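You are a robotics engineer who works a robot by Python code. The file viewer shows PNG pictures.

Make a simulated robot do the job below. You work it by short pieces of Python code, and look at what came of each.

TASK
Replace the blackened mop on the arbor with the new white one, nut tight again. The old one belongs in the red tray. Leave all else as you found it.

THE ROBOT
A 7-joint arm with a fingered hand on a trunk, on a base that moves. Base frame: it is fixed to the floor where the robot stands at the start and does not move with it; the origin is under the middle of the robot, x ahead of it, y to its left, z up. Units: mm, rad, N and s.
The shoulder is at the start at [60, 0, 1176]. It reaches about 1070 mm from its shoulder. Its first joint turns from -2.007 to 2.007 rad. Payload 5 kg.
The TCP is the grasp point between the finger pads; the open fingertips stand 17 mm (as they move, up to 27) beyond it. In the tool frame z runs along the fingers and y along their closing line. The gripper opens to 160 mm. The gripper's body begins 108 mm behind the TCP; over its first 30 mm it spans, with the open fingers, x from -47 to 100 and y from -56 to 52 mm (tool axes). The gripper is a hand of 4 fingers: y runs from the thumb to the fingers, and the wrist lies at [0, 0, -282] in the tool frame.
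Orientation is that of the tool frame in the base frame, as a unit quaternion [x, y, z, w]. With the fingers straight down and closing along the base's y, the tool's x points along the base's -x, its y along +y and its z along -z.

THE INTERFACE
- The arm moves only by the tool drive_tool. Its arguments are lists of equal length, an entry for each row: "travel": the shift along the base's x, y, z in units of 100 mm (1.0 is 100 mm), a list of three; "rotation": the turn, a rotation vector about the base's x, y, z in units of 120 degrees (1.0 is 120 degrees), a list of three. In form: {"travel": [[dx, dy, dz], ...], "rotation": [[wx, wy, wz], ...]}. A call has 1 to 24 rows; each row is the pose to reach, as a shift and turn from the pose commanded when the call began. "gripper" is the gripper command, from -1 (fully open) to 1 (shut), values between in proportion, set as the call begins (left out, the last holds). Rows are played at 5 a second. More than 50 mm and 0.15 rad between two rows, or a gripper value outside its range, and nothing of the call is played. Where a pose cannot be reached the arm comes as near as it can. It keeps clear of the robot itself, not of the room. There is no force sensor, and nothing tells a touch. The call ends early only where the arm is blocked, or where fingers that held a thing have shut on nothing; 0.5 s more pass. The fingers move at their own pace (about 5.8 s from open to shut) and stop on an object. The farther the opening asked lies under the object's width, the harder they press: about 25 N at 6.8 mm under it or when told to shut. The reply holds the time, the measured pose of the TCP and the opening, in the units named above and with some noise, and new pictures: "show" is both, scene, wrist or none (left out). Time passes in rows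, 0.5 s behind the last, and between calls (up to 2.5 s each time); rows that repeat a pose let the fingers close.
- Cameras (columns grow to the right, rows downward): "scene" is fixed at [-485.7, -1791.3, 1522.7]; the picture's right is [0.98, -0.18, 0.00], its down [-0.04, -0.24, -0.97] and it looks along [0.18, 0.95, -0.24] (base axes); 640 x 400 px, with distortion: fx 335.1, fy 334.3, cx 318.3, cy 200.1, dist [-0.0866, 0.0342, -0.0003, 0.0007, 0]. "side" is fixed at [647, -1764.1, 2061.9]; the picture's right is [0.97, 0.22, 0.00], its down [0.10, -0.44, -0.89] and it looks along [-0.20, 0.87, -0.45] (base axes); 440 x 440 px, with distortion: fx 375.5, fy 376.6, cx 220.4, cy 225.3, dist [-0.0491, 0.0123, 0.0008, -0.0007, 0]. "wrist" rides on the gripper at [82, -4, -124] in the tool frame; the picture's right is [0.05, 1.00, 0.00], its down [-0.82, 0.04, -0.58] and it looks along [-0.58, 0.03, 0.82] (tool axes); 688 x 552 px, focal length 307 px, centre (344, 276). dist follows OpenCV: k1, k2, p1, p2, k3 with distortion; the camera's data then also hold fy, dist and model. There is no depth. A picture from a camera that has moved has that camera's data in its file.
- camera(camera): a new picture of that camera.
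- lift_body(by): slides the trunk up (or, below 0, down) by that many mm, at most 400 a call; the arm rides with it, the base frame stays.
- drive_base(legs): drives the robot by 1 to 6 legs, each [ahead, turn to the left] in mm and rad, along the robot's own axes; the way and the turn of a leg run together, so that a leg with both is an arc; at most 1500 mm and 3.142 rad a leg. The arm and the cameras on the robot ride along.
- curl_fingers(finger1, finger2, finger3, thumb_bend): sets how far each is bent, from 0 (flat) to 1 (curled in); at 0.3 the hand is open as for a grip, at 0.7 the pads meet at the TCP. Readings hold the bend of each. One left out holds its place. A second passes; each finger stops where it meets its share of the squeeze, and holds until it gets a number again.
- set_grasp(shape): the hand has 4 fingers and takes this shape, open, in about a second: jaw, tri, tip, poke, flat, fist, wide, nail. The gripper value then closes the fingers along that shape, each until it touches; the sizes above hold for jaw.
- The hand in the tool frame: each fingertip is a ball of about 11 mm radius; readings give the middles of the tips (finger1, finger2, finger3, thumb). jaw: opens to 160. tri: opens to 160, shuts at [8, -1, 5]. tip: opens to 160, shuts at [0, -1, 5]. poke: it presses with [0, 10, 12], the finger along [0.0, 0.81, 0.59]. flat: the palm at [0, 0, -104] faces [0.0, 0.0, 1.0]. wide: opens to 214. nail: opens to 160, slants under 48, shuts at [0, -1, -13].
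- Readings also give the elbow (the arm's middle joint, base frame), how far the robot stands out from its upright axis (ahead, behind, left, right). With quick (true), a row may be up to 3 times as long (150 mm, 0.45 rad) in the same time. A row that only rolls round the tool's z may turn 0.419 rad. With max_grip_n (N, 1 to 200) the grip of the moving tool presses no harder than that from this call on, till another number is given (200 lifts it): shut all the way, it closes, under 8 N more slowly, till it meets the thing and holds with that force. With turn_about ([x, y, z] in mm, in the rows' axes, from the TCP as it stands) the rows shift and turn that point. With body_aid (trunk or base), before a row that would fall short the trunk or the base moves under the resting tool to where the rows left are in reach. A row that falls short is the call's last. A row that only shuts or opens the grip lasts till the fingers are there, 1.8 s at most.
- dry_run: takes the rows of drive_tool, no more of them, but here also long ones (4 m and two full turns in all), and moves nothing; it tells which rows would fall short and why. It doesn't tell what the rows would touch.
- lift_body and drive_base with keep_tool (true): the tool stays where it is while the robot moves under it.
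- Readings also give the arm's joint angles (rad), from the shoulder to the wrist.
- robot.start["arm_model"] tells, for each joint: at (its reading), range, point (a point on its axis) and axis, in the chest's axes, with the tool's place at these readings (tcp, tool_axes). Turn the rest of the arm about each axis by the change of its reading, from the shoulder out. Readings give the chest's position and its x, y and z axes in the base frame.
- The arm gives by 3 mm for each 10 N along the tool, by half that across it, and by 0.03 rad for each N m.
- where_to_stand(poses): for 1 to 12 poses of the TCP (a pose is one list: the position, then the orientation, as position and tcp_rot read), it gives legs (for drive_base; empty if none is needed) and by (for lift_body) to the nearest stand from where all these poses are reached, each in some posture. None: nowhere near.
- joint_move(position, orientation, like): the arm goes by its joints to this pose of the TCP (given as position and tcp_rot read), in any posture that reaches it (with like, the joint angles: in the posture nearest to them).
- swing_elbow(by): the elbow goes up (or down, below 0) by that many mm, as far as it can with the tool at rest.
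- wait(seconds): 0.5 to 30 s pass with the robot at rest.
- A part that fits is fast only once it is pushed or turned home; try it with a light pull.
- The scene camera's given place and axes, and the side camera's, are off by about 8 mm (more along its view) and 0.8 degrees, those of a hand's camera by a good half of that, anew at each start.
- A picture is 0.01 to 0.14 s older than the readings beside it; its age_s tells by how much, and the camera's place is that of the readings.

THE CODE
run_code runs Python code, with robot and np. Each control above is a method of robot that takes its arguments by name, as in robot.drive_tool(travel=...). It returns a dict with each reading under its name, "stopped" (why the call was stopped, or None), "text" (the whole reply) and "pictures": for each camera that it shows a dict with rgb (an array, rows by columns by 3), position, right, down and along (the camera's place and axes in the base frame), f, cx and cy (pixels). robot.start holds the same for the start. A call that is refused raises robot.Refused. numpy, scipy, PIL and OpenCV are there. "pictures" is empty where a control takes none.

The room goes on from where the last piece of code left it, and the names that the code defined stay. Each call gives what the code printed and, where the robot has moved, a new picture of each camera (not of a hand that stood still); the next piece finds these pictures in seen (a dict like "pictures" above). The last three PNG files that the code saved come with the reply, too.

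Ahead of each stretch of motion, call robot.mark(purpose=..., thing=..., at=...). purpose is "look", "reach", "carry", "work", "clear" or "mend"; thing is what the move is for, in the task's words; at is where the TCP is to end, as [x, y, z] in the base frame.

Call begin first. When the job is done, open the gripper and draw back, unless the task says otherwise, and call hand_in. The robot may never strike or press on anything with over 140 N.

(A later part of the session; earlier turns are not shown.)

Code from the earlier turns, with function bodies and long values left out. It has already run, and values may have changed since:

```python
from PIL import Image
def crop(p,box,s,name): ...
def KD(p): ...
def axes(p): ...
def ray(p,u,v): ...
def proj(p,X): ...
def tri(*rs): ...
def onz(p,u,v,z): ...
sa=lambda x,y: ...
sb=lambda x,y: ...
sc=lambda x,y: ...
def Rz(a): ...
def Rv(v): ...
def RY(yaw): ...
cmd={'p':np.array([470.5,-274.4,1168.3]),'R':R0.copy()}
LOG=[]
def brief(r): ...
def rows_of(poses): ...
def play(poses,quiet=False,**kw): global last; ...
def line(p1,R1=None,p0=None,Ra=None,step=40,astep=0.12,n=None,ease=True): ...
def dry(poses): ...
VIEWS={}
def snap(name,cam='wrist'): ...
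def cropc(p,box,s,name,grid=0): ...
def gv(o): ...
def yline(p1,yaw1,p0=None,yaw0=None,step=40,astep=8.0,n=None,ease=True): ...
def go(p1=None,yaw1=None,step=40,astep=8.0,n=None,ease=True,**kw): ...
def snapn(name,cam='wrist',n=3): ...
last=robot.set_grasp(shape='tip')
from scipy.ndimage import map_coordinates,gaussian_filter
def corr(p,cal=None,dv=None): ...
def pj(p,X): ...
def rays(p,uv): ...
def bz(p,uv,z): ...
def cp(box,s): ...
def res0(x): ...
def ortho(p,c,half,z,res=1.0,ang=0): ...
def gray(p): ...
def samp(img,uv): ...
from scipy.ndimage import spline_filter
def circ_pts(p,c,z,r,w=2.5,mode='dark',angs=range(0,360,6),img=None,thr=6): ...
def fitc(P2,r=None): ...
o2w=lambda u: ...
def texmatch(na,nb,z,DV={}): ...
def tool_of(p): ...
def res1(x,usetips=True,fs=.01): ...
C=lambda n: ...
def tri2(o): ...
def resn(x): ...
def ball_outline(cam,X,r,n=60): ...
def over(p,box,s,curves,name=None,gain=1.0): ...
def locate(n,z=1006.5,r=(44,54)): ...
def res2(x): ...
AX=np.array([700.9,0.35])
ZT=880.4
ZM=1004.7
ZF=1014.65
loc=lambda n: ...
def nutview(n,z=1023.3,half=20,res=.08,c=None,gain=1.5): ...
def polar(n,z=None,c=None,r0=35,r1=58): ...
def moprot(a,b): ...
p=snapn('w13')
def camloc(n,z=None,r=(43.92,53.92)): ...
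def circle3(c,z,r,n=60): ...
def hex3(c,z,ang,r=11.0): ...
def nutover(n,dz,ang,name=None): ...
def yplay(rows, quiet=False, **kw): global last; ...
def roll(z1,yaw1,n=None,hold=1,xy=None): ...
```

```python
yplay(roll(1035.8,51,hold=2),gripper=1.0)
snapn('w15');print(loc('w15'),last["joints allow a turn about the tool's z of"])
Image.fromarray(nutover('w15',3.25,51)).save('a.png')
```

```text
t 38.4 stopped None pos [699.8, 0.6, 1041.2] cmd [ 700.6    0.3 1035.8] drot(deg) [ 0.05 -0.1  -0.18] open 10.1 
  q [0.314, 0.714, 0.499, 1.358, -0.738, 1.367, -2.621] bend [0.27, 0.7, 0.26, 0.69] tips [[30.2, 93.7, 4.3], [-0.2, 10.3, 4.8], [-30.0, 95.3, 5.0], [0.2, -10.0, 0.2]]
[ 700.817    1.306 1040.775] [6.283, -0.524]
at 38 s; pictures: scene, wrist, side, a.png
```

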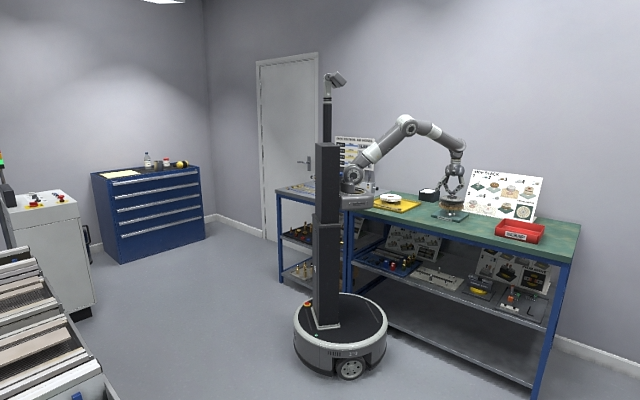

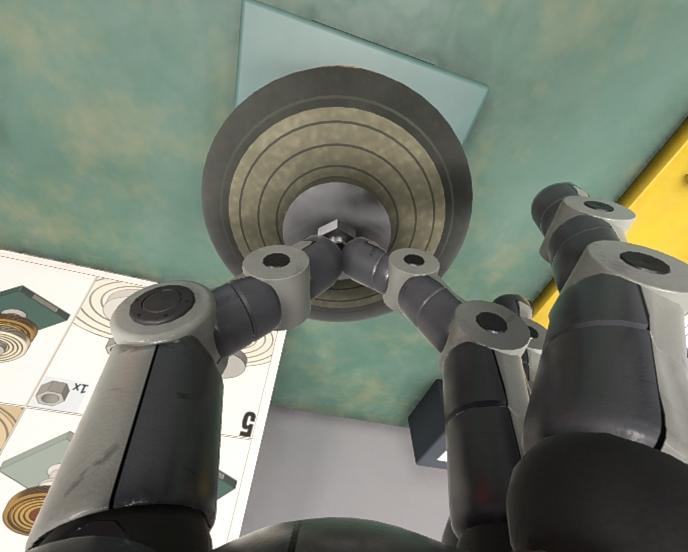

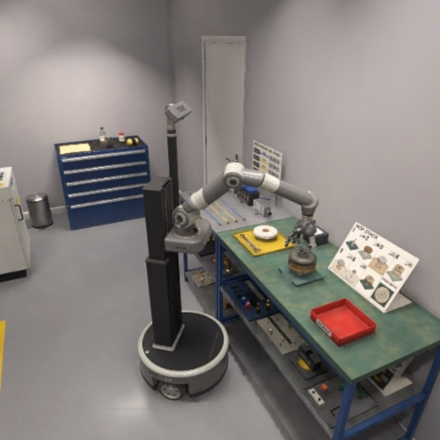

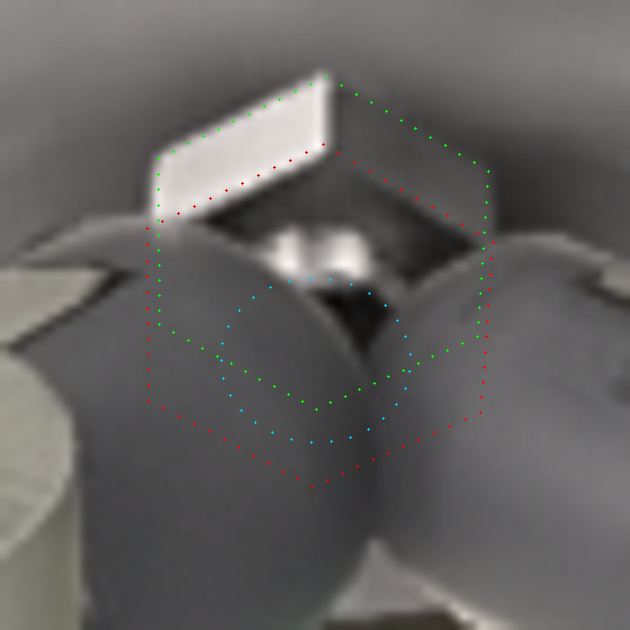

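```python
robot.mark(purpose='work',thing='nut',at=[700.6,0.3,1034.0])
yplay(roll(1032.7,51-360,hold=2),gripper=gv(29))
snapn('w16');print(loc('w16'))
yplay(roll(1034.2,51,hold=2),gripper=gv(12),max_grip_n=12)
snapn('w17');print(loc('w17'))
Image.fromarray(np.hstack([nutover('w16',3.25,51),nutover('w17',5.0,51)])).save('a.png')
```

```text
t 43.3 stopped None pos [700.1, -0.3, 1032.7] cmd [ 700.6    0.3 1032.7] drot(deg) [ 0.21  0.1  -0.18] open 28.4 
  q [-0.557, 0.876, -0.951, 1.363, 0.281, 1.501, 2.953] bend [0.02, 0.63, 0.02, 0.63] tips [[30.2, 124.0, -13.6], [0.0, 24.8, 6.7], [-29.6, 124.3, -15.5], [-0.1, -28.0, 4.5]]
[ 701.331   -0.226 1033.063]
t 48.1 stopped None pos [700.6, 0.8, 1034.9] cmd [ 700.6    0.3 1034.2] drot(deg) [ 0.15 -0.05  0.18] open 15.8 
  q [0.264, 0.702, 0.41, 1.365, -0.661, 1.335, -2.658] bend [0.27, 0.67, 0.26, 0.66] tips [[30.3, 95.0, 5.6], [-0.3, 17.0, 5.6], [-30.0, 96.4, 4.4], [0.2, -18.9, 4.3]]
[ 701.178    0.736 1034.774]
at 48 s; pictures: scene, wrist, side, a.png
```

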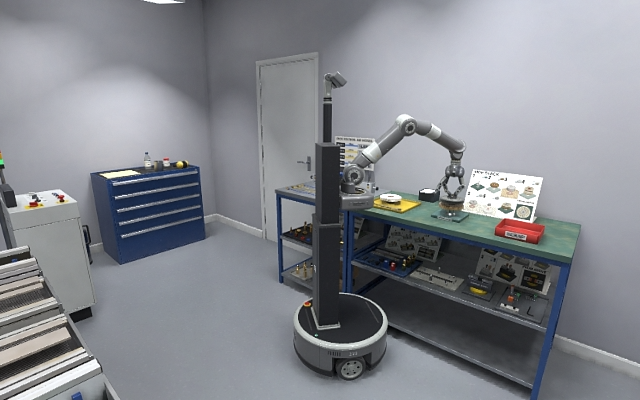

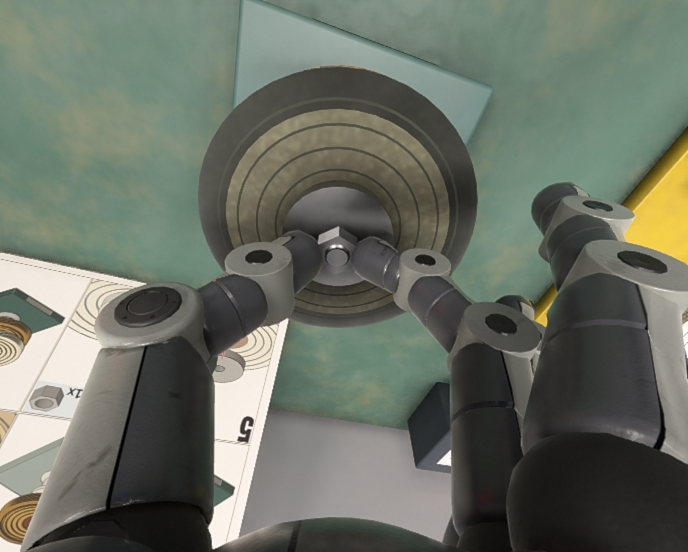

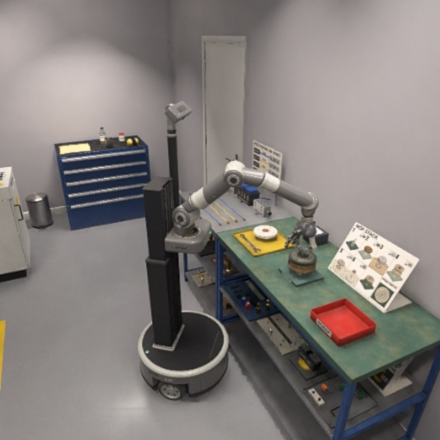

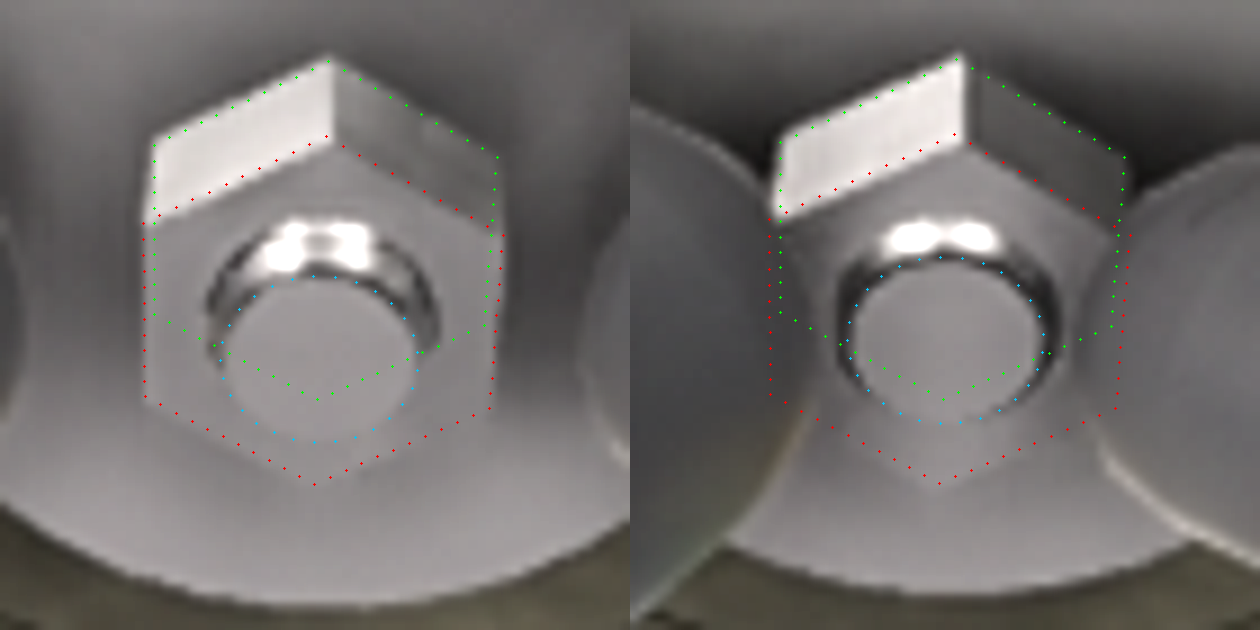

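```python
from scipy.optimize import minimize
def nutfit(n,dz0,ang0,H=None,span=2.5,cam=None):
    p=camloc(n) if cam is None else cam;g=gaussian_filter(gray(p),.4);g=spline_filter(g)
    view=np.degrees(np.arctan2(*(p['position'][:2]-AX)[::-1]))
    def score(x):
        dz,ang,h=x;k=round((view-ang)/60);tot=0
        V=lambda j,z:np.array([AX[0]+11*np.cos(np.radians(ang+60*j)),AX[1]+11*np.sin(np.radians(ang+60*j)),z])
        b=ZF+dz;t=b+(h if H is None else H)
        E=[(V(k,b),V(k+1,b)),(V(k,b),V(k-1,b)),(V(k,t),V(k+1,t)),(V(k,t),V(k-1,t)),(V(k,b),V(k,t))]
        for a,c in E:
            u=pj(p,[a,c]);d=u[1]-u[0];nn=np.array([-d[1],d[0]])/np.linalg.norm(d);q=u[0]+np.linspace(.15,.85,10)[:,None]*d
            tot+=np.sqrt(abs((samp(g,q+.6*nn)-samp(g,q-.6*nn)).mean()))
        return -tot
    best=min(((score([d,a,9.6]),d,a) for d in np.arange(dz0-span,dz0+span+.01,.5) for a in np.arange(ang0-30,ang0+30,3)))
    s=minimize(score,[best[1],best[2],9.6],method='Nelder-Mead',options=dict(initial_simplex=np.array([best[1],best[2],9.6])+np.vstack([np.zeros(3),np.diag([.3,2,.3])])))
    return s.x.round(2),round(-s.fun,1)
for n,d,a in (('w7',0,37),('w14',1.5,51),('w16',3.2,51),('w17',5,51)): print(n,nutfit(n,d,a))
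yplay(roll(1032.7,50-360,hold=1),gripper=gv(29),quiet=True)
snapn('w18');print(loc('w18'),nutfit('w18',5,50))
yplay(roll(1035.6,50,hold=2),gripper=gv(12),max_grip_n=12)
snapn('w19');print(loc('w19'));f=nutfit('w19',7,50);print(f)
Image.fromarray(np.hstack([nutover('w18',5,50),nutover('w19',*f[0][:2])])).save('a.png')
```

```text
w7 (array([-0.03, 36.9 ,  9.54]), np.float64(17.3))
w14 (array([ 1.19, 50.65,  9.94]), np.float64(30.2))
w16 (array([ 2.65, 49.69,  9.95]), np.float64(32.8))
w17 (array([ 4.51, 48.8 , 10.01]), np.float64(37.1))
[ 702.684    0.889 1033.089] (array([ 4.48, 48.65,  9.99]), np.float64(35.3))
t 58.1 stopped None pos [701.1, -0.5, 1035.5] cmd [ 700.6    0.3 1035.6] drot(deg) [-0.1  -0.05  0.16] open 17.2 
  q [0.251, 0.7, 0.394, 1.358, -0.658, 1.344, -2.648] bend [0.27, 0.67, 0.22, 0.66] tips [[30.0, 95.1, 4.7], [0.2, 16.9, 5.2], [-30.4, 100.7, 2.4], [-0.4, -19.2, 3.1]]
[ 702.273    0.65  1035.494]
(array([ 8.35, 52.43,  9.87]), np.float64(31.5))
at 58 s; pictures: scene, wrist, side, a.png
```

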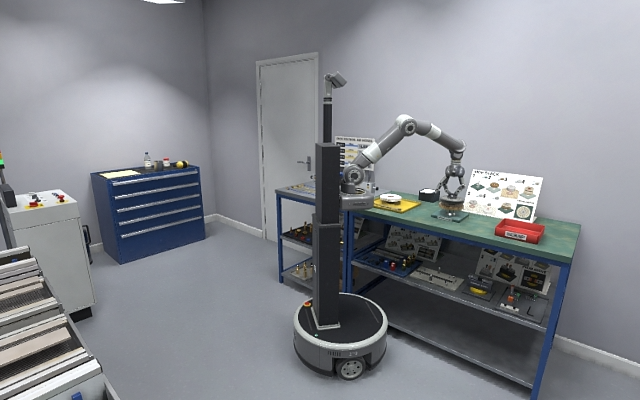

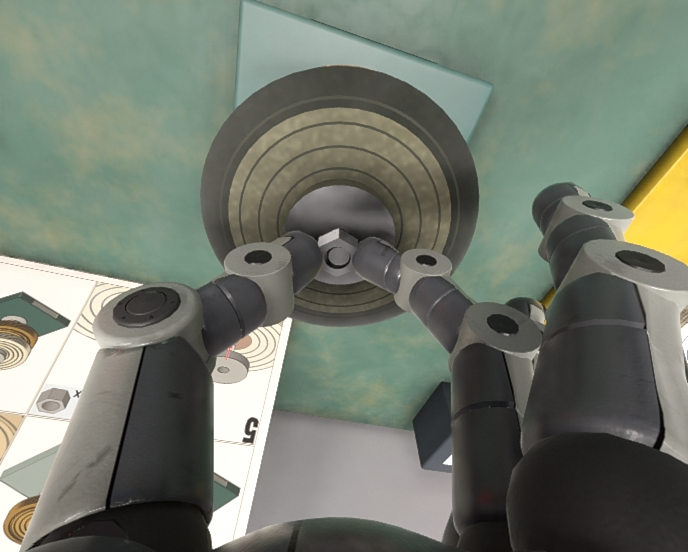

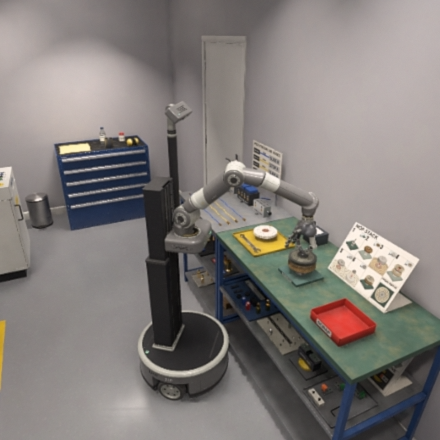

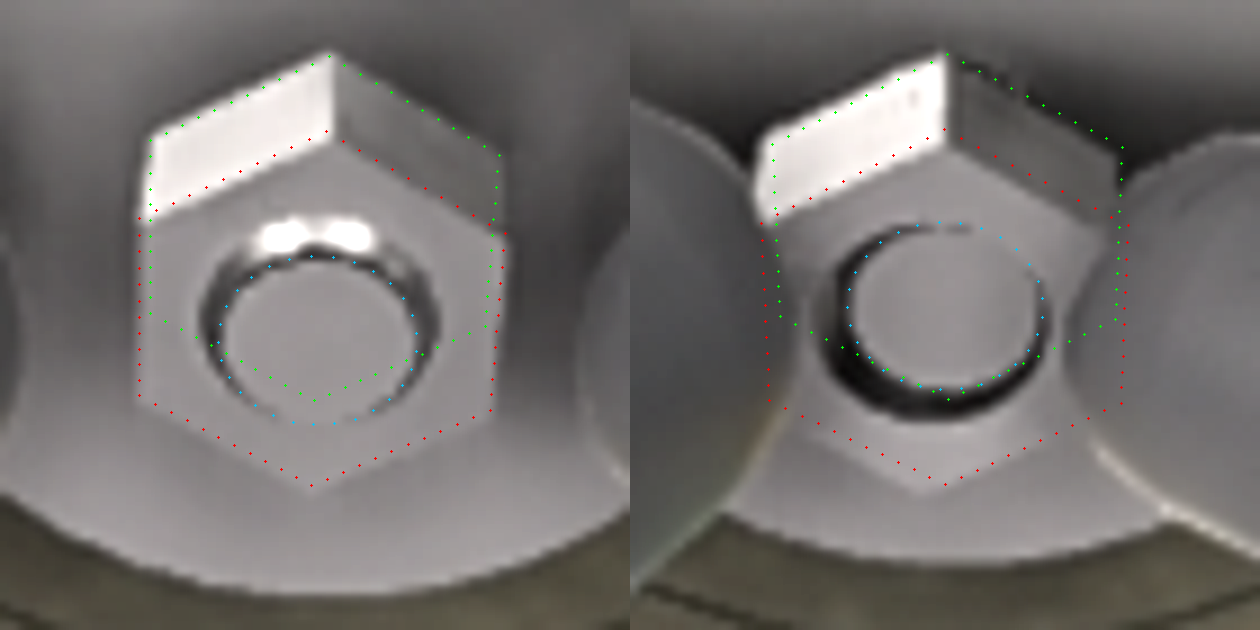

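```python
U=np.array([np.cos(np.radians(37.3)),np.sin(np.radians(37.3))]);V=np.array([-U[1],U[0]])
B=lambda u,v,z:np.r_[AX+u*U+v*V,z]
NUTP=B(-65,180,ZT+18)
robot.mark(purpose='carry',thing='nut',at=NUTP.round(1).tolist())
yplay([([700.2,0.3,1038.5],50),([700.1,0.3,1043],50),([700.1,0.3,1049],50),([700.1,0.3,1057],50)])
p=snapn('w20');print(loc('w20'));cropc(p,(260,180,430,320),6,'a.png')
ims=[ortho(corr(VIEWS[n]),B(0,330,0),300,ZT,1.0,ang=37.3-90)[0] for n in ('w10','w4')]
Image.fromarray(np.hstack(ims)).save('b.png')
```

```text
t 59.3 stopped None pos [699.5, 0.6, 1057.9] cmd [ 700.1    0.3 1057. ] drot(deg) [-0.05  0.1  -0.2 ] open 17.2 
  q [0.25, 0.677, 0.396, 1.339, -0.661, 1.395, -2.667] bend [0.27, 0.67, 0.22, 0.66] tips [[30.0, 95.1, 4.7], [0.2, 16.9, 5.2], [-30.4, 100.7, 2.4], [-0.4, -19.2, 3.1]]
[ 701.211    0.542 1056.975]
at 59 s; pictures: scene, wrist, side, a.png, b.png
```

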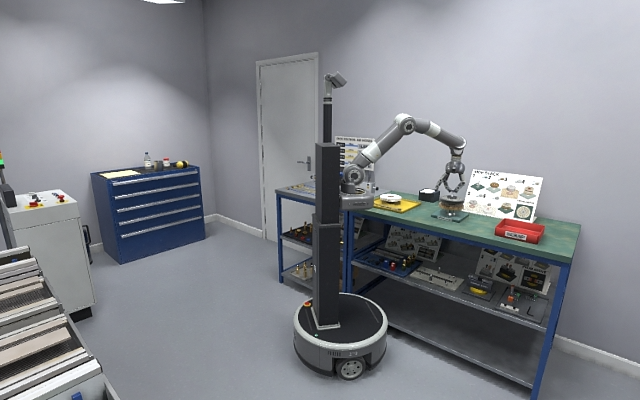

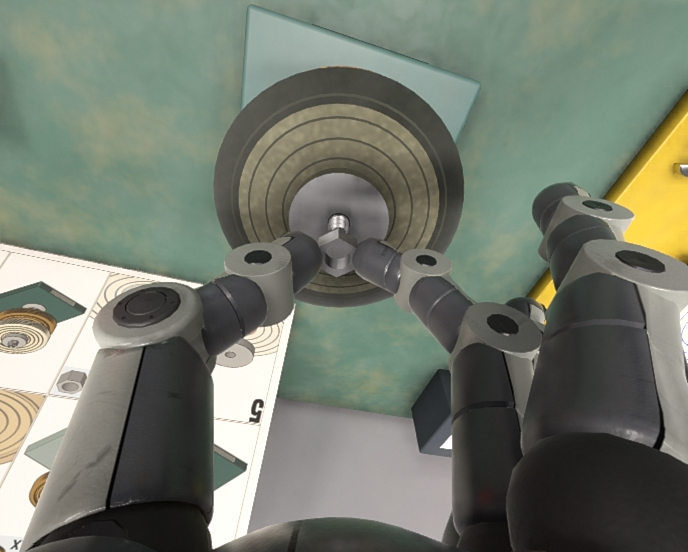

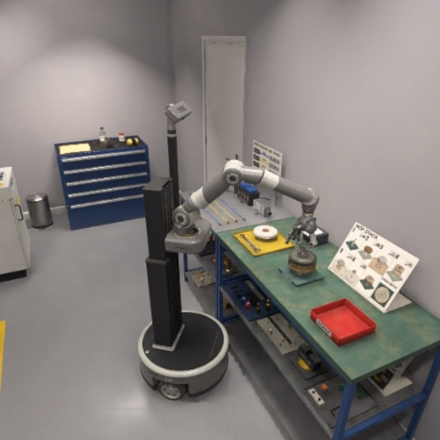

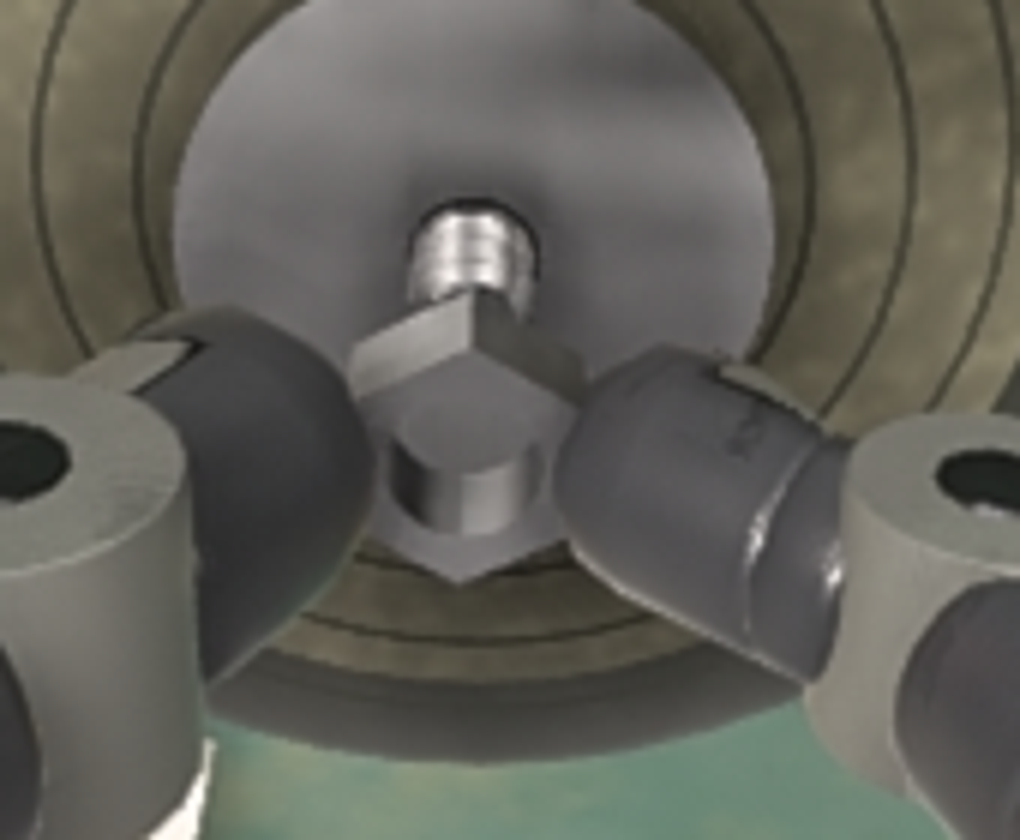

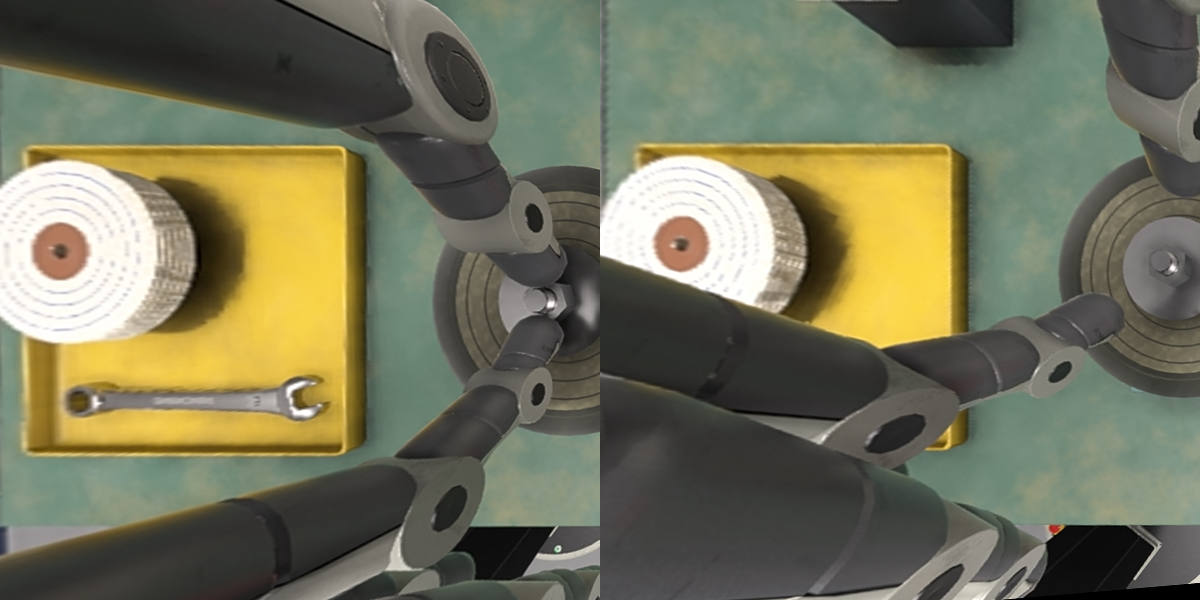

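```python
from scipy.interpolate import BSpline
def curve(ctrl,step=40,astep=8.0,slow_end=.25,slow_start=.35):
    # smooth curve from the commanded pose through control points (x,y,z,yaw); only the ends are met exactly
    Pc=np.array([np.r_[cmd['p'],cmd['yaw']]]+[np.r_[p,y] for p,y in ctrl]);k=min(2,len(Pc)-1)
    kn=np.r_[np.zeros(k),np.linspace(0,1,len(Pc)-k+1),np.ones(k)];Q=BSpline(kn,Pc,k)(np.linspace(0,1,1000))
    d=np.diff(Q,axis=0);c=np.r_[0,np.cumsum(np.maximum(np.linalg.norm(d[:,:3],axis=1)/step,abs(d[:,3])/astep)+1e-9)]
    n=2
    while True:
        i=np.arange(n);w=np.minimum(1,np.minimum(slow_start*(i+1),slow_end*(n-i)))
        if w.sum()>=c[-1]: break
        n+=1
    s=np.cumsum(w)/w.sum()*c[-1]
    return [(np.array([np.interp(t,c,Q[:,j]) for j in range(3)]),float(np.interp(t,c,Q[:,3]))) for t in s]
def uvz(p): return np.r_[(np.array(p)[:2]-AX)@U,(np.array(p)[:2]-AX)@V,p[2]]
def showrows(rows): print(len(rows),[tuple(np.r_[uvz(p),y].round().astype(int).tolist()) for p,y in rows])
rows=curve([(B(-20,60,1065),15),(B(-65,180,1045),-45),(B(-65,180,950),-52.7),(B(-65,180,904),-52.7)],step=35)+[(B(-65,180,900),-52.7),(B(-65,180,898.4),-52.7)]
showrows(rows)
assert len(rows)<=24
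yplay(rows)
p=snapn('w21');cropc(p,(260,180,430,320),6,'a.png')
```

```text
20 [(-2, 5, 1058, 47), (-5, 15, 1059, 42), (-10, 28, 1060, 34), (-15, 42, 1060, 26), (-19, 56, 1061, 18), (-25, 71, 1060, 10), (-30, 86, 1059, 3), (-35, 101, 1058, -5), (-41, 116, 1056, -13), (-47, 132, 1053, -21), (-53, 147, 1047, -29), (-58, 161, 1039, -36), (-63, 175, 1022, -44), (-65, 180, 990, -49), (-65, 180, 955, -52), (-65, 180, 930, -52), (-65, 180, 913, -53), (-65, 180, 904, -53), (-65, 180, 900, -53), (-65, 180, 898, -53)]
t 63.6 stopped None pos [539.5, 103.5, 897.2] cmd [540.1 104.1 898.4] drot(deg) [-0.15  0.2   0.24] open 17.2 
  q [-0.11, 0.562, 0.124, 1.984, -0.297, 0.705, -0.527] bend [0.27, 0.67, 0.22, 0.66] tips [[30.0, 95.1, 4.7], [0.2, 16.9, 5.2], [-30.4, 100.7, 2.4], [-0.4, -19.2, 3.1]]
at 64 s; pictures: scene, wrist, side, a.png
```

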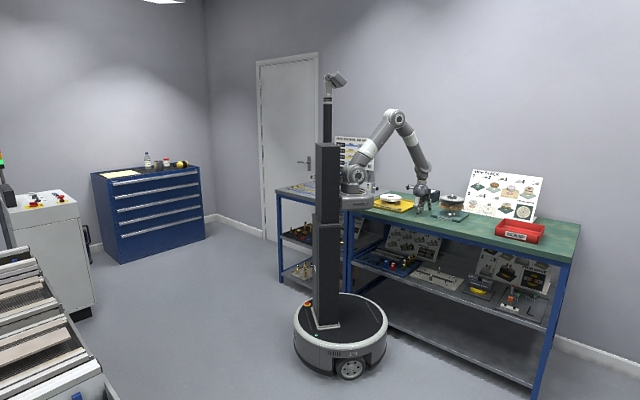

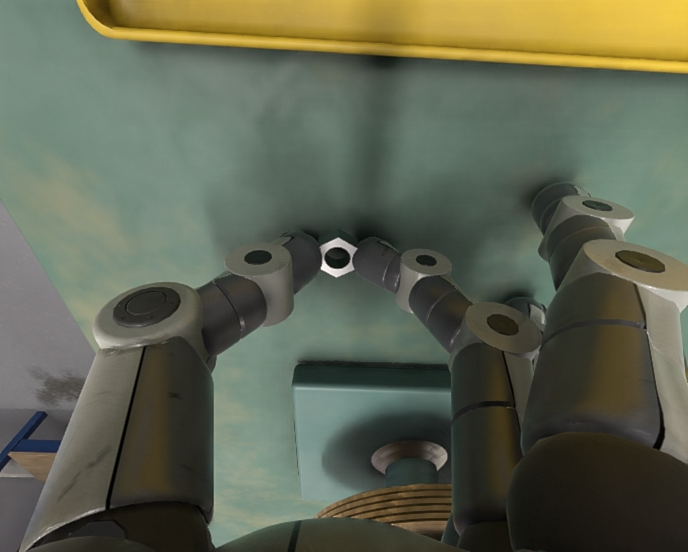

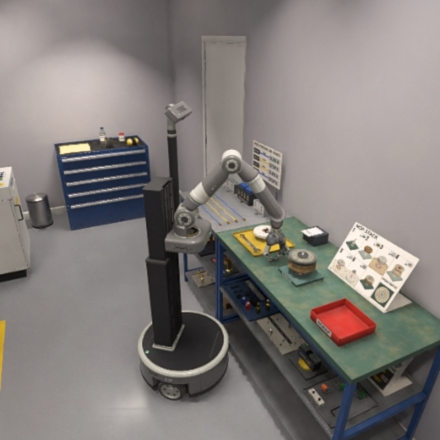

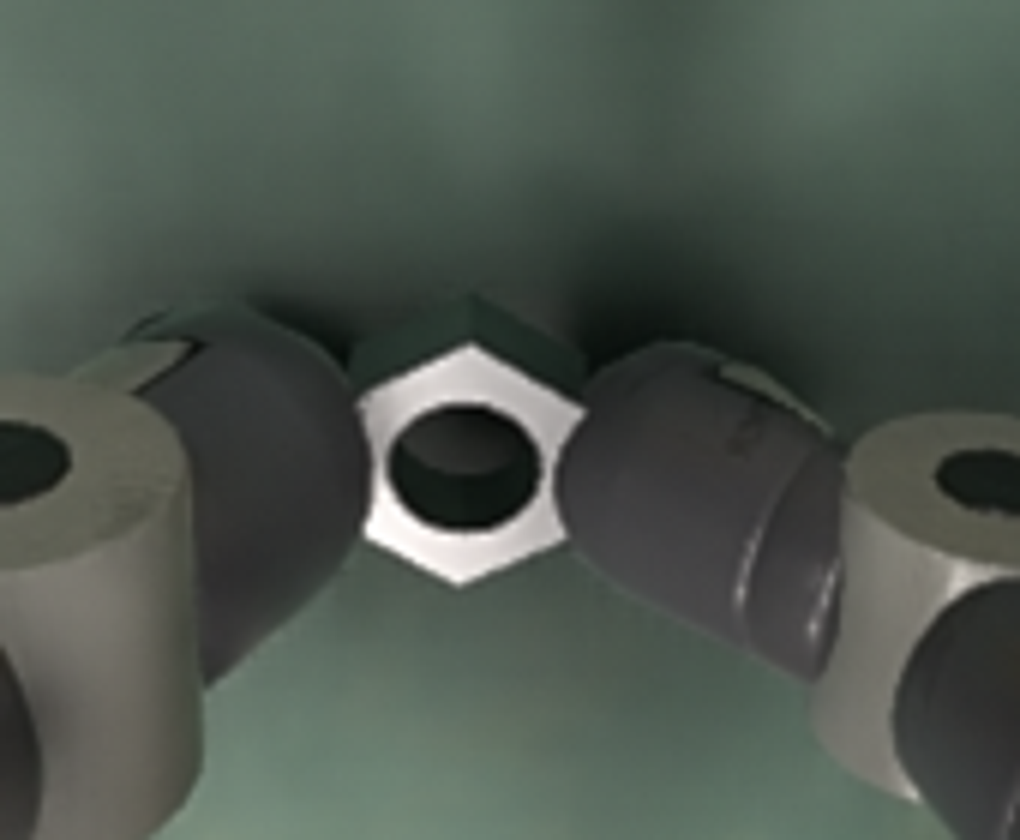

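```python
robot.mark(purpose='clear',thing='nut',at=B(-65,180,915).round(1).tolist())
yplay([(B(-65,180,898.4),-52.7),(B(-65,180,903),-52.7),(B(-65,180,915),-52.7)],gripper=gv(34))
p=snapn('w22');cropc(p,(260,180,430,320),6,'a.png')
robot.mark(purpose='reach',thing='flange washer',at=[700.6,0.3,1033])
rows=curve([(B(-65,180,1085),-52.7),(B(0,0,1075),-52.7)],step=45,slow_end=.35);showrows(rows)
yplay(rows,gripper=gv(100))
last=robot.set_grasp(shape='jaw');brief(last)
p=snapn('w23');print(loc('w23'));cropc(p,(260,130,430,270),6,'b.png')
```

```text
t 65.6 stopped None pos [539.7, 103.8, 915.4] cmd [540.1 104.1 915. ] drot(deg) [-0.05  0.15 -0.02] open 35.6 
  q [-0.105, 0.524, 0.127, 1.986, -0.3, 0.744, -0.539] bend [0.01, 0.62, 0.03, 0.61] tips [[29.9, 124.7, -14.7], [-0.3, 26.9, 6.1], [-30.2, 122.1, -13.5], [0.4, -30.5, 4.1]]
9 [(-65, 180, 929, -53), (-64, 177, 958, -53), (-60, 166, 997, -53), (-52, 145, 1030, -53), (-41, 114, 1055, -53), (-28, 78, 1069, -53), (-15, 40, 1075, -53), (-5, 13, 1076, -53), (0, 0, 1075, -53)]
t 67.9 stopped None pos [701.0, 1.6, 1075.8] cmd [ 700.9    0.4 1075. ] drot(deg) [-0.15  0.2  -0.17] open 97.8 
  q [0.056, 0.639, 0.091, 1.304, -0.468, 1.428, -1.021] bend [0.01, 0.45, 0.02, 0.46] tips [[29.9, 124.7, -14.7], [0.1, 60.1, 6.9], [-30.2, 122.1, -13.5], [-0.3, -62.0, 4.3]]
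t 68.8 stopped None pos [700.8, 1.8, 1075.7] cmd [ 700.9    0.4 1075. ] drot(deg) [-0.1   0.05 -0.17] open 159.2 
  q [0.056, 0.637, 0.089, 1.307, -0.466, 1.424, -1.018] bend [0.29, 0.31, 0.27, 0.31] tips [[30.3, 90.6, 6.0], [0.0, 87.9, 7.4], [-29.8, 91.2, 7.3], [0.4, -89.1, 5.1]]
[ 702.348    0.791 1075.464]
at 69 s; pictures: scene, wrist, side, a.png, b.png
```

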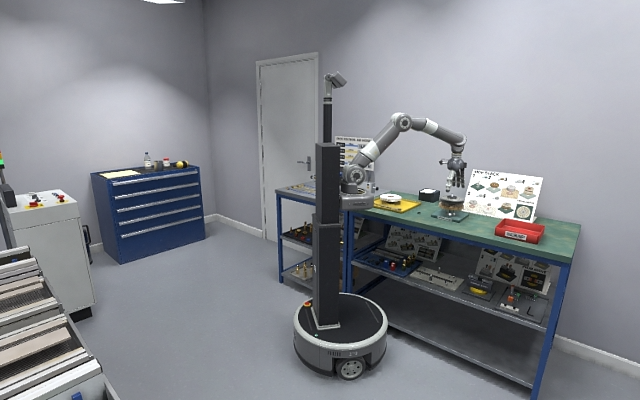

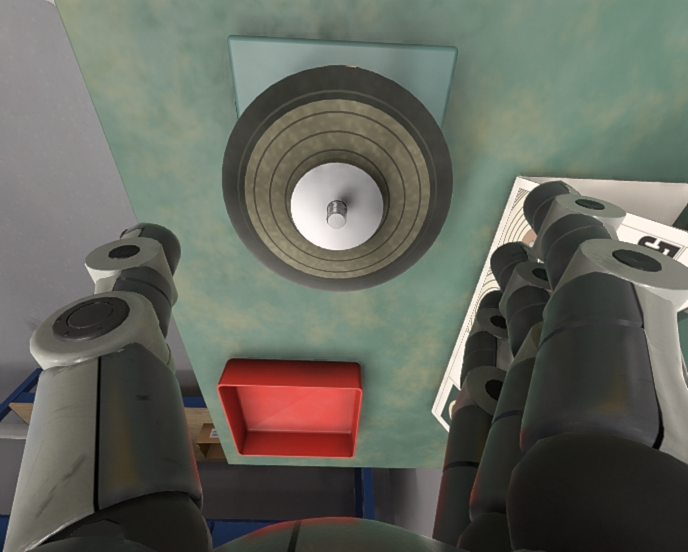

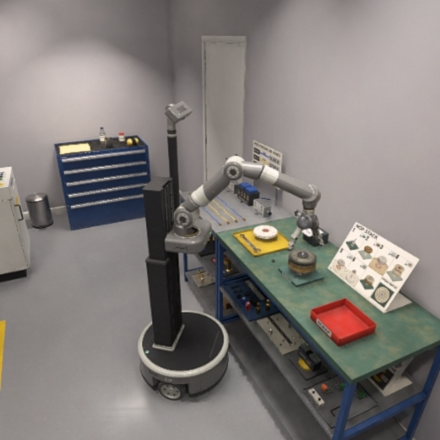

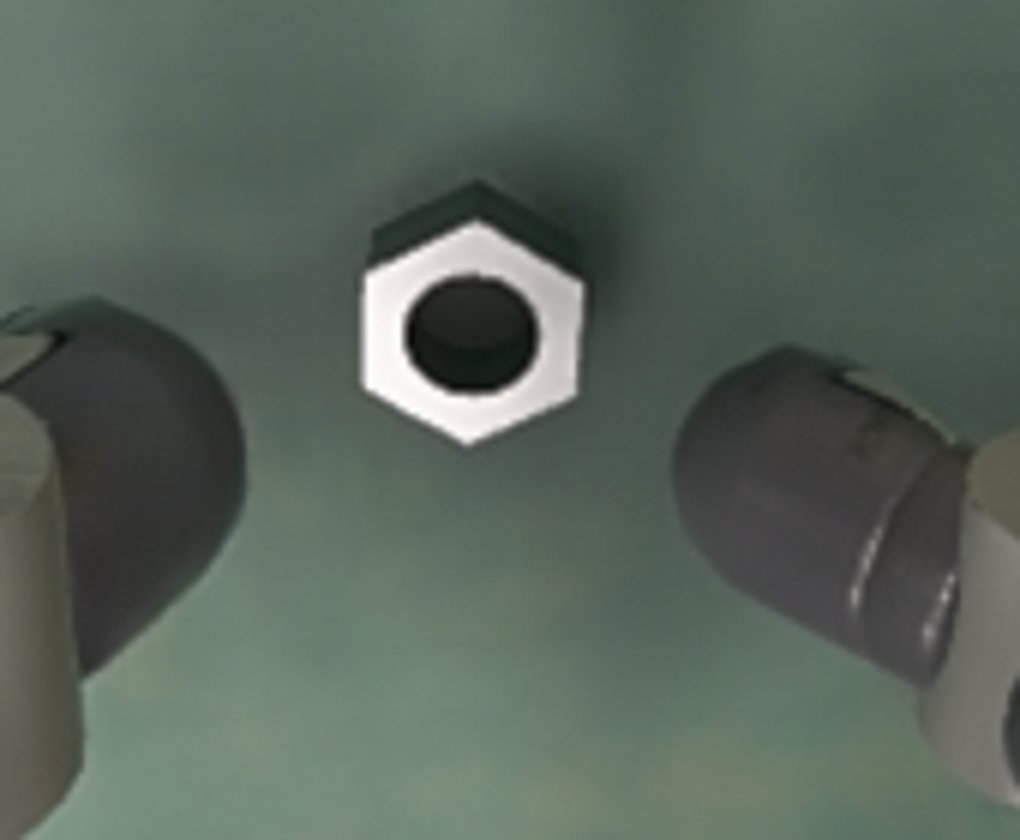

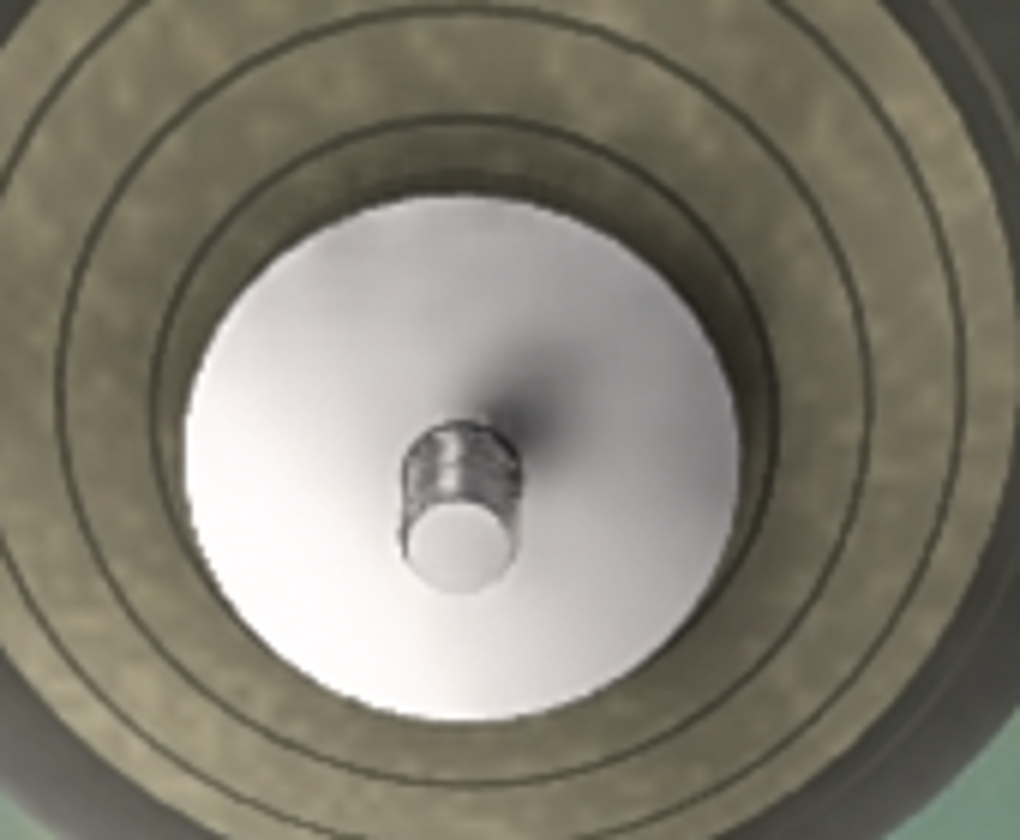

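```python
XY=np.array([700.0,0.1])
robot.mark(purpose='reach',thing='flange washer',at=[700.0,0.1,1022.5])
zs=[1072,1066,1059,1052,1046,1040,1035,1031,1028,1026,1024.5,1023.3,1022.5]
yplay([(np.r_[XY,z],-52.7) for z in zs],gripper=gv(70))
p=snapn('w24');print(loc('w24'))
yplay([(cmd['p'],-52.7)]*2,gripper=gv(40),max_grip_n=10)
p=snapn('w25');print(loc('w25'));cropc(p,(230,150,460,350),5,'b.png')
```

```text
t 71.6 stopped None pos [700.5, 0.7, 1023.2] cmd [ 700.     0.1 1022.5] drot(deg) [-0.1   0.05 -0.17] open 70.1 
  q [0.061, 0.681, 0.094, 1.372, -0.426, 1.288, -0.963] bend [0.53, 0.53, 0.53, 0.52] tips [[30.3, 45.6, 6.7], [-0.2, 45.0, 6.2], [-30.8, 45.6, 7.3], [0.1, -48.8, 4.3]]
[ 700.786    0.215 1023.1  ]
t 73.1 stopped None pos [700.0, 0.4, 1023.6] cmd [ 700.     0.1 1022.5] drot(deg) [-0.15  0.2  -0.17] open 46.9 
  q [0.059, 0.681, 0.093, 1.372, -0.428, 1.29, -0.963] bend [0.6, 0.57, 0.6, 0.58] tips [[29.3, 31.3, 5.8], [0.3, 35.9, 6.1], [-30.8, 30.4, 6.5], [0.0, -35.7, 4.5]]
[ 700.456   -0.069 1023.483]
at 73 s; pictures: scene, wrist, side, b.png
```

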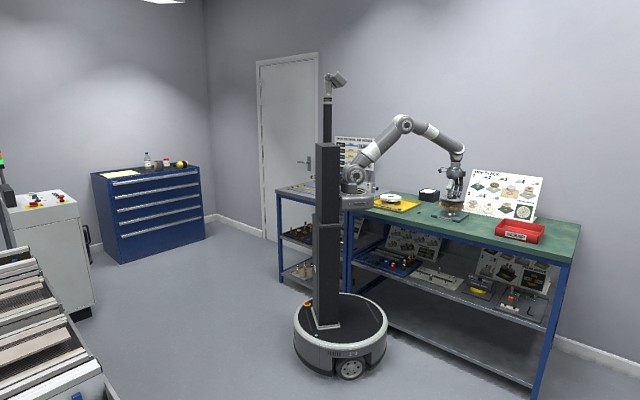

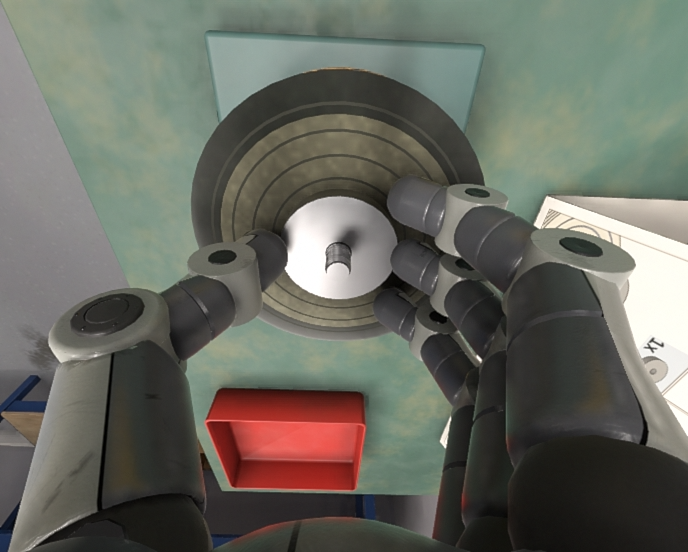

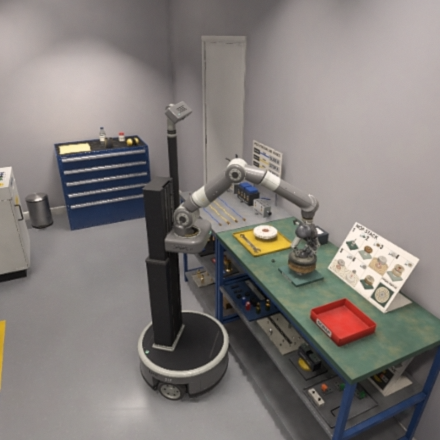

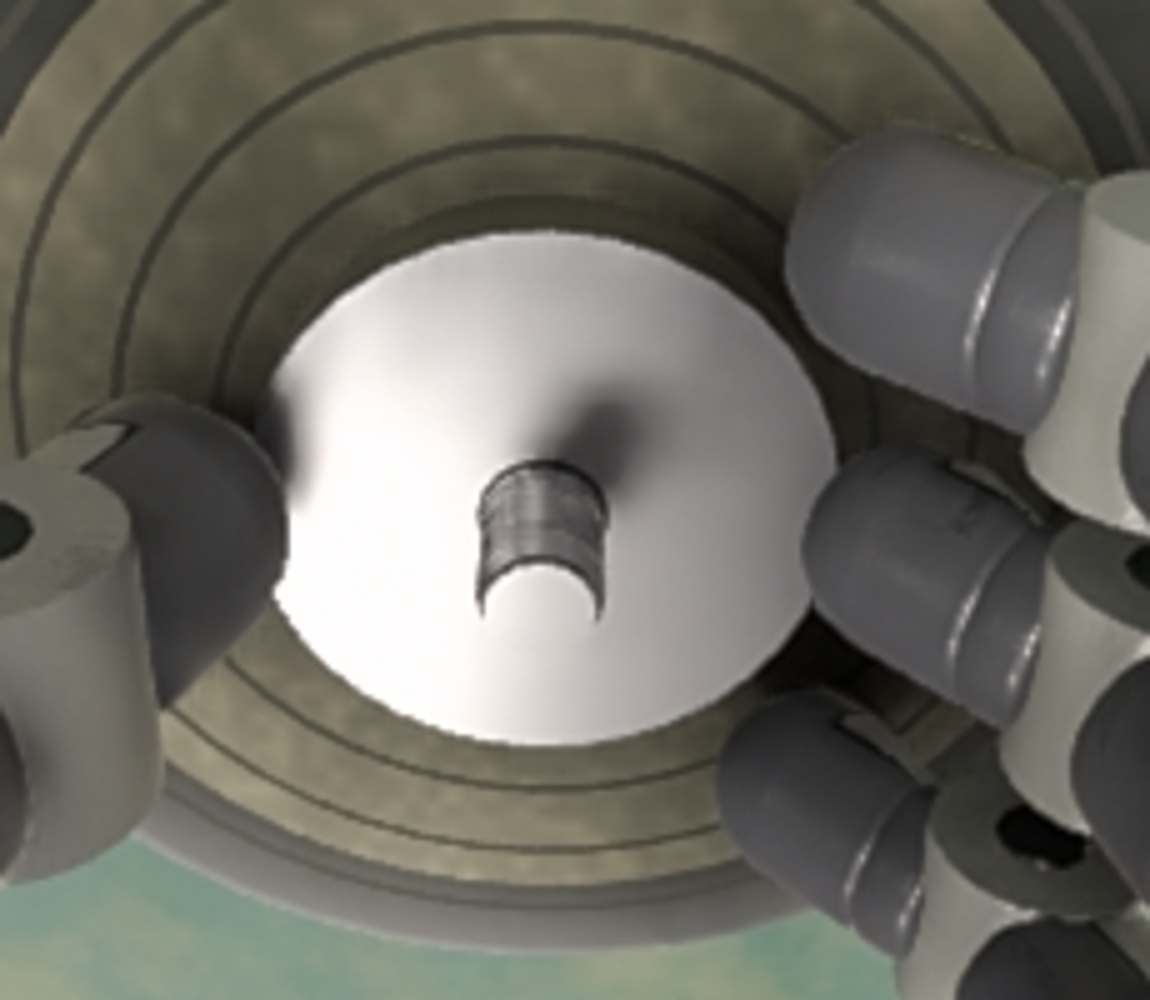

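```python
FLP=B(55,180,ZT+18.4)
robot.mark(purpose='carry',thing='flange washer',at=FLP.round(1).tolist())
XY=np.array([700.3,0.3])
yplay([(cmd['p'],-52.7)]+[(np.r_[XY,z],-52.7) for z in (1025,1029,1034,1040,1047,1054,1062)],gripper=gv(22),max_grip_n=10)
p=snapn('w26');cropc(p,(230,150,460,350),5,'b.png')
```

```text
t 74.8 stopped stopped in row 6: the held thing left the tool; the commanded pose is now the measured one pos [700.2, -0.3, 1046.3] cmd [ 700.3    0.3 1062. ] drot(deg) [-0.1   0.05 -0.17] open 24.9 
  q [0.059, 0.658, 0.093, 1.349, -0.442, 1.344, -0.986] bend [0.63, 0.64, 0.63, 0.64] tips [[30.1, 23.8, 5.8], [-0.2, 22.6, 6.1], [-30.2, 24.0, 6.8], [0.1, -25.8, 4.4]]
time_s: 74.8
position: [700.2, -0.3, 1046.3]
tcp_rot: [0.445, 0.895, -0.001, 0.0]
opening: 24.9
shape: jaw
bend: [0.63, 0.64, 0.63, 0.64]
fingertips: [[30.1, 23.8, 5.8], [-0.2, 22.6, 6.1], [-30.2, 24.0, 6.8], [0.1, -25.8, 4.4]]
joint angles: [0.059, 0.658, 0.093, 1.349, -0.442, 1.344, -0.986]
elbow: [326.2, -12.3, 1455.7]
joints allow a turn about the tool's z of: [5.585, -2.269]
trunk travel left (down, up): [-784.0, 206.0]
robot x, y, heading: [2.4, -0.8, -0.001]
stands out: [784.0, 302.0, 345.0, 345.0]
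chest position: [-0.2, 0.9, 1174.0]
chest axes: [[1.0, 0.0, -0.0001], [0.0, 1.0, -0.0001], [0.0001, 0.0001, 1.0]]
stopped in row 6: the held thing left the tool; the commanded pose is now the measured one
at 75 s; pictures: scene, wrist, side, b.png
```

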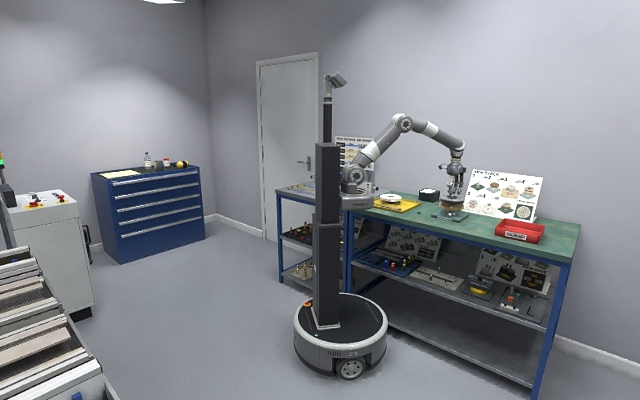

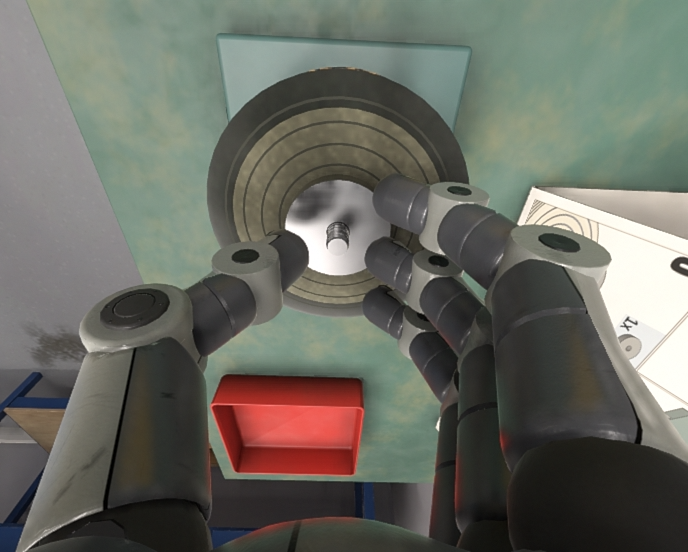

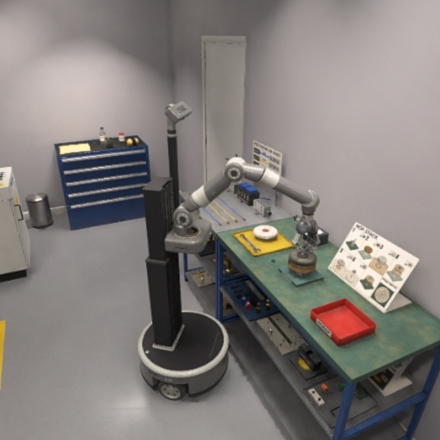

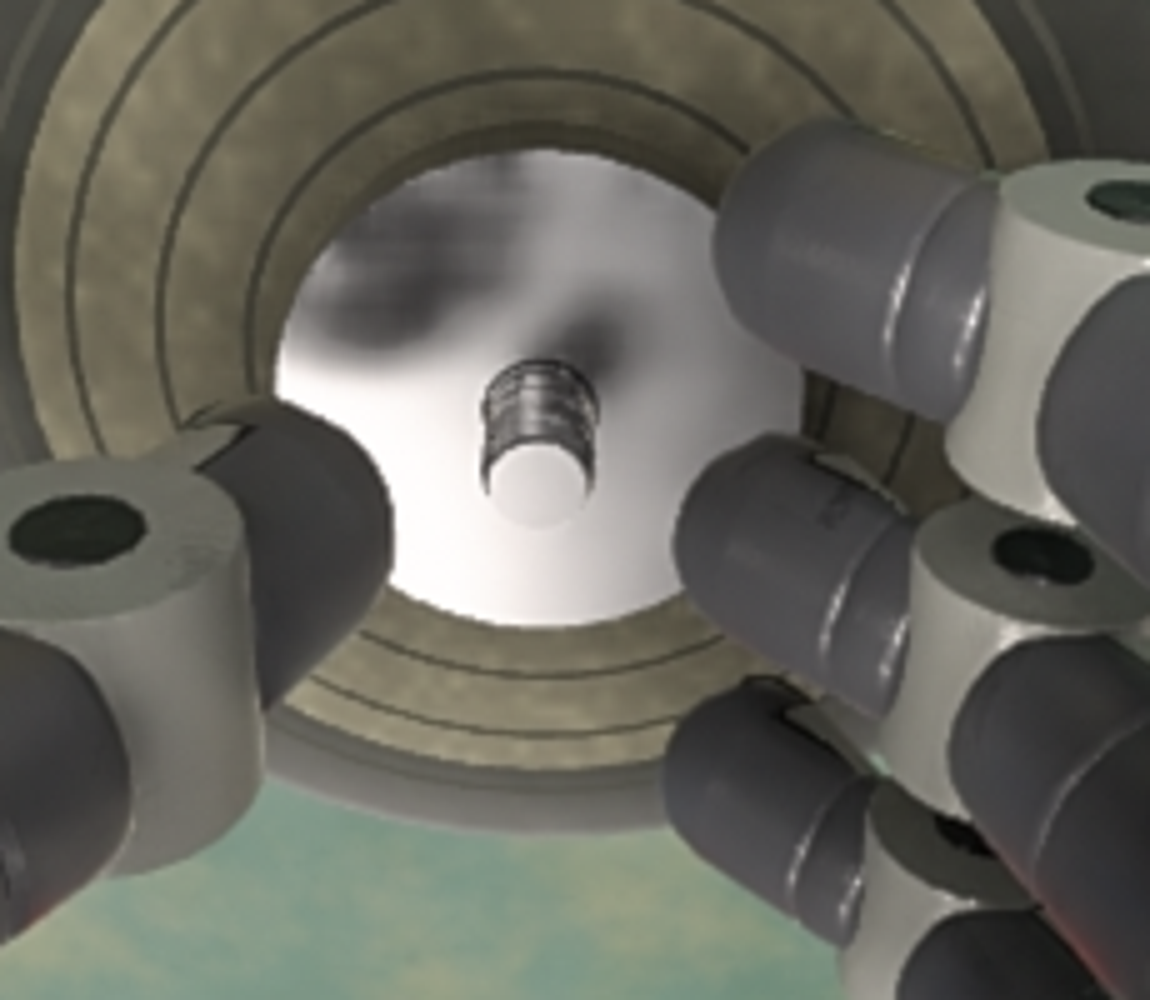

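```python
print(loc('w26'))
cmd['p']=np.array([700.2,-0.1,1046.3])
robot.mark(purpose='mend',thing='flange washer',at=[700.2,0.1,1020.5])
XY=np.array([700.2,0.1])
zs=[1045,1043,1041,1039,1037,1035,1032,1028,1025,1022.5]
yplay([(np.r_[XY,z],-52.7) for z in zs],gripper=gv(63))
p=snapn('w27');print(loc('w27'));cropc(p,(230,150,460,350),5,'b.png')
```

```text
[ 700.92     0.453 1046.33 ]
t 77.1 stopped None pos [699.4, 0.6, 1023.0] cmd [ 700.2    0.1 1022.5] drot(deg) [-0.1   0.05 -0.17] open 62.0 
  q [0.059, 0.681, 0.094, 1.374, -0.426, 1.286, -0.963] bend [0.54, 0.54, 0.54, 0.54] tips [[30.0, 41.4, 5.7], [0.7, 42.9, 5.7], [-30.0, 41.9, 5.8], [-0.1, -44.4, 4.7]]
[ 700.565    0.596 1022.818]
at 77 s; pictures: scene, wrist, side, b.png
```

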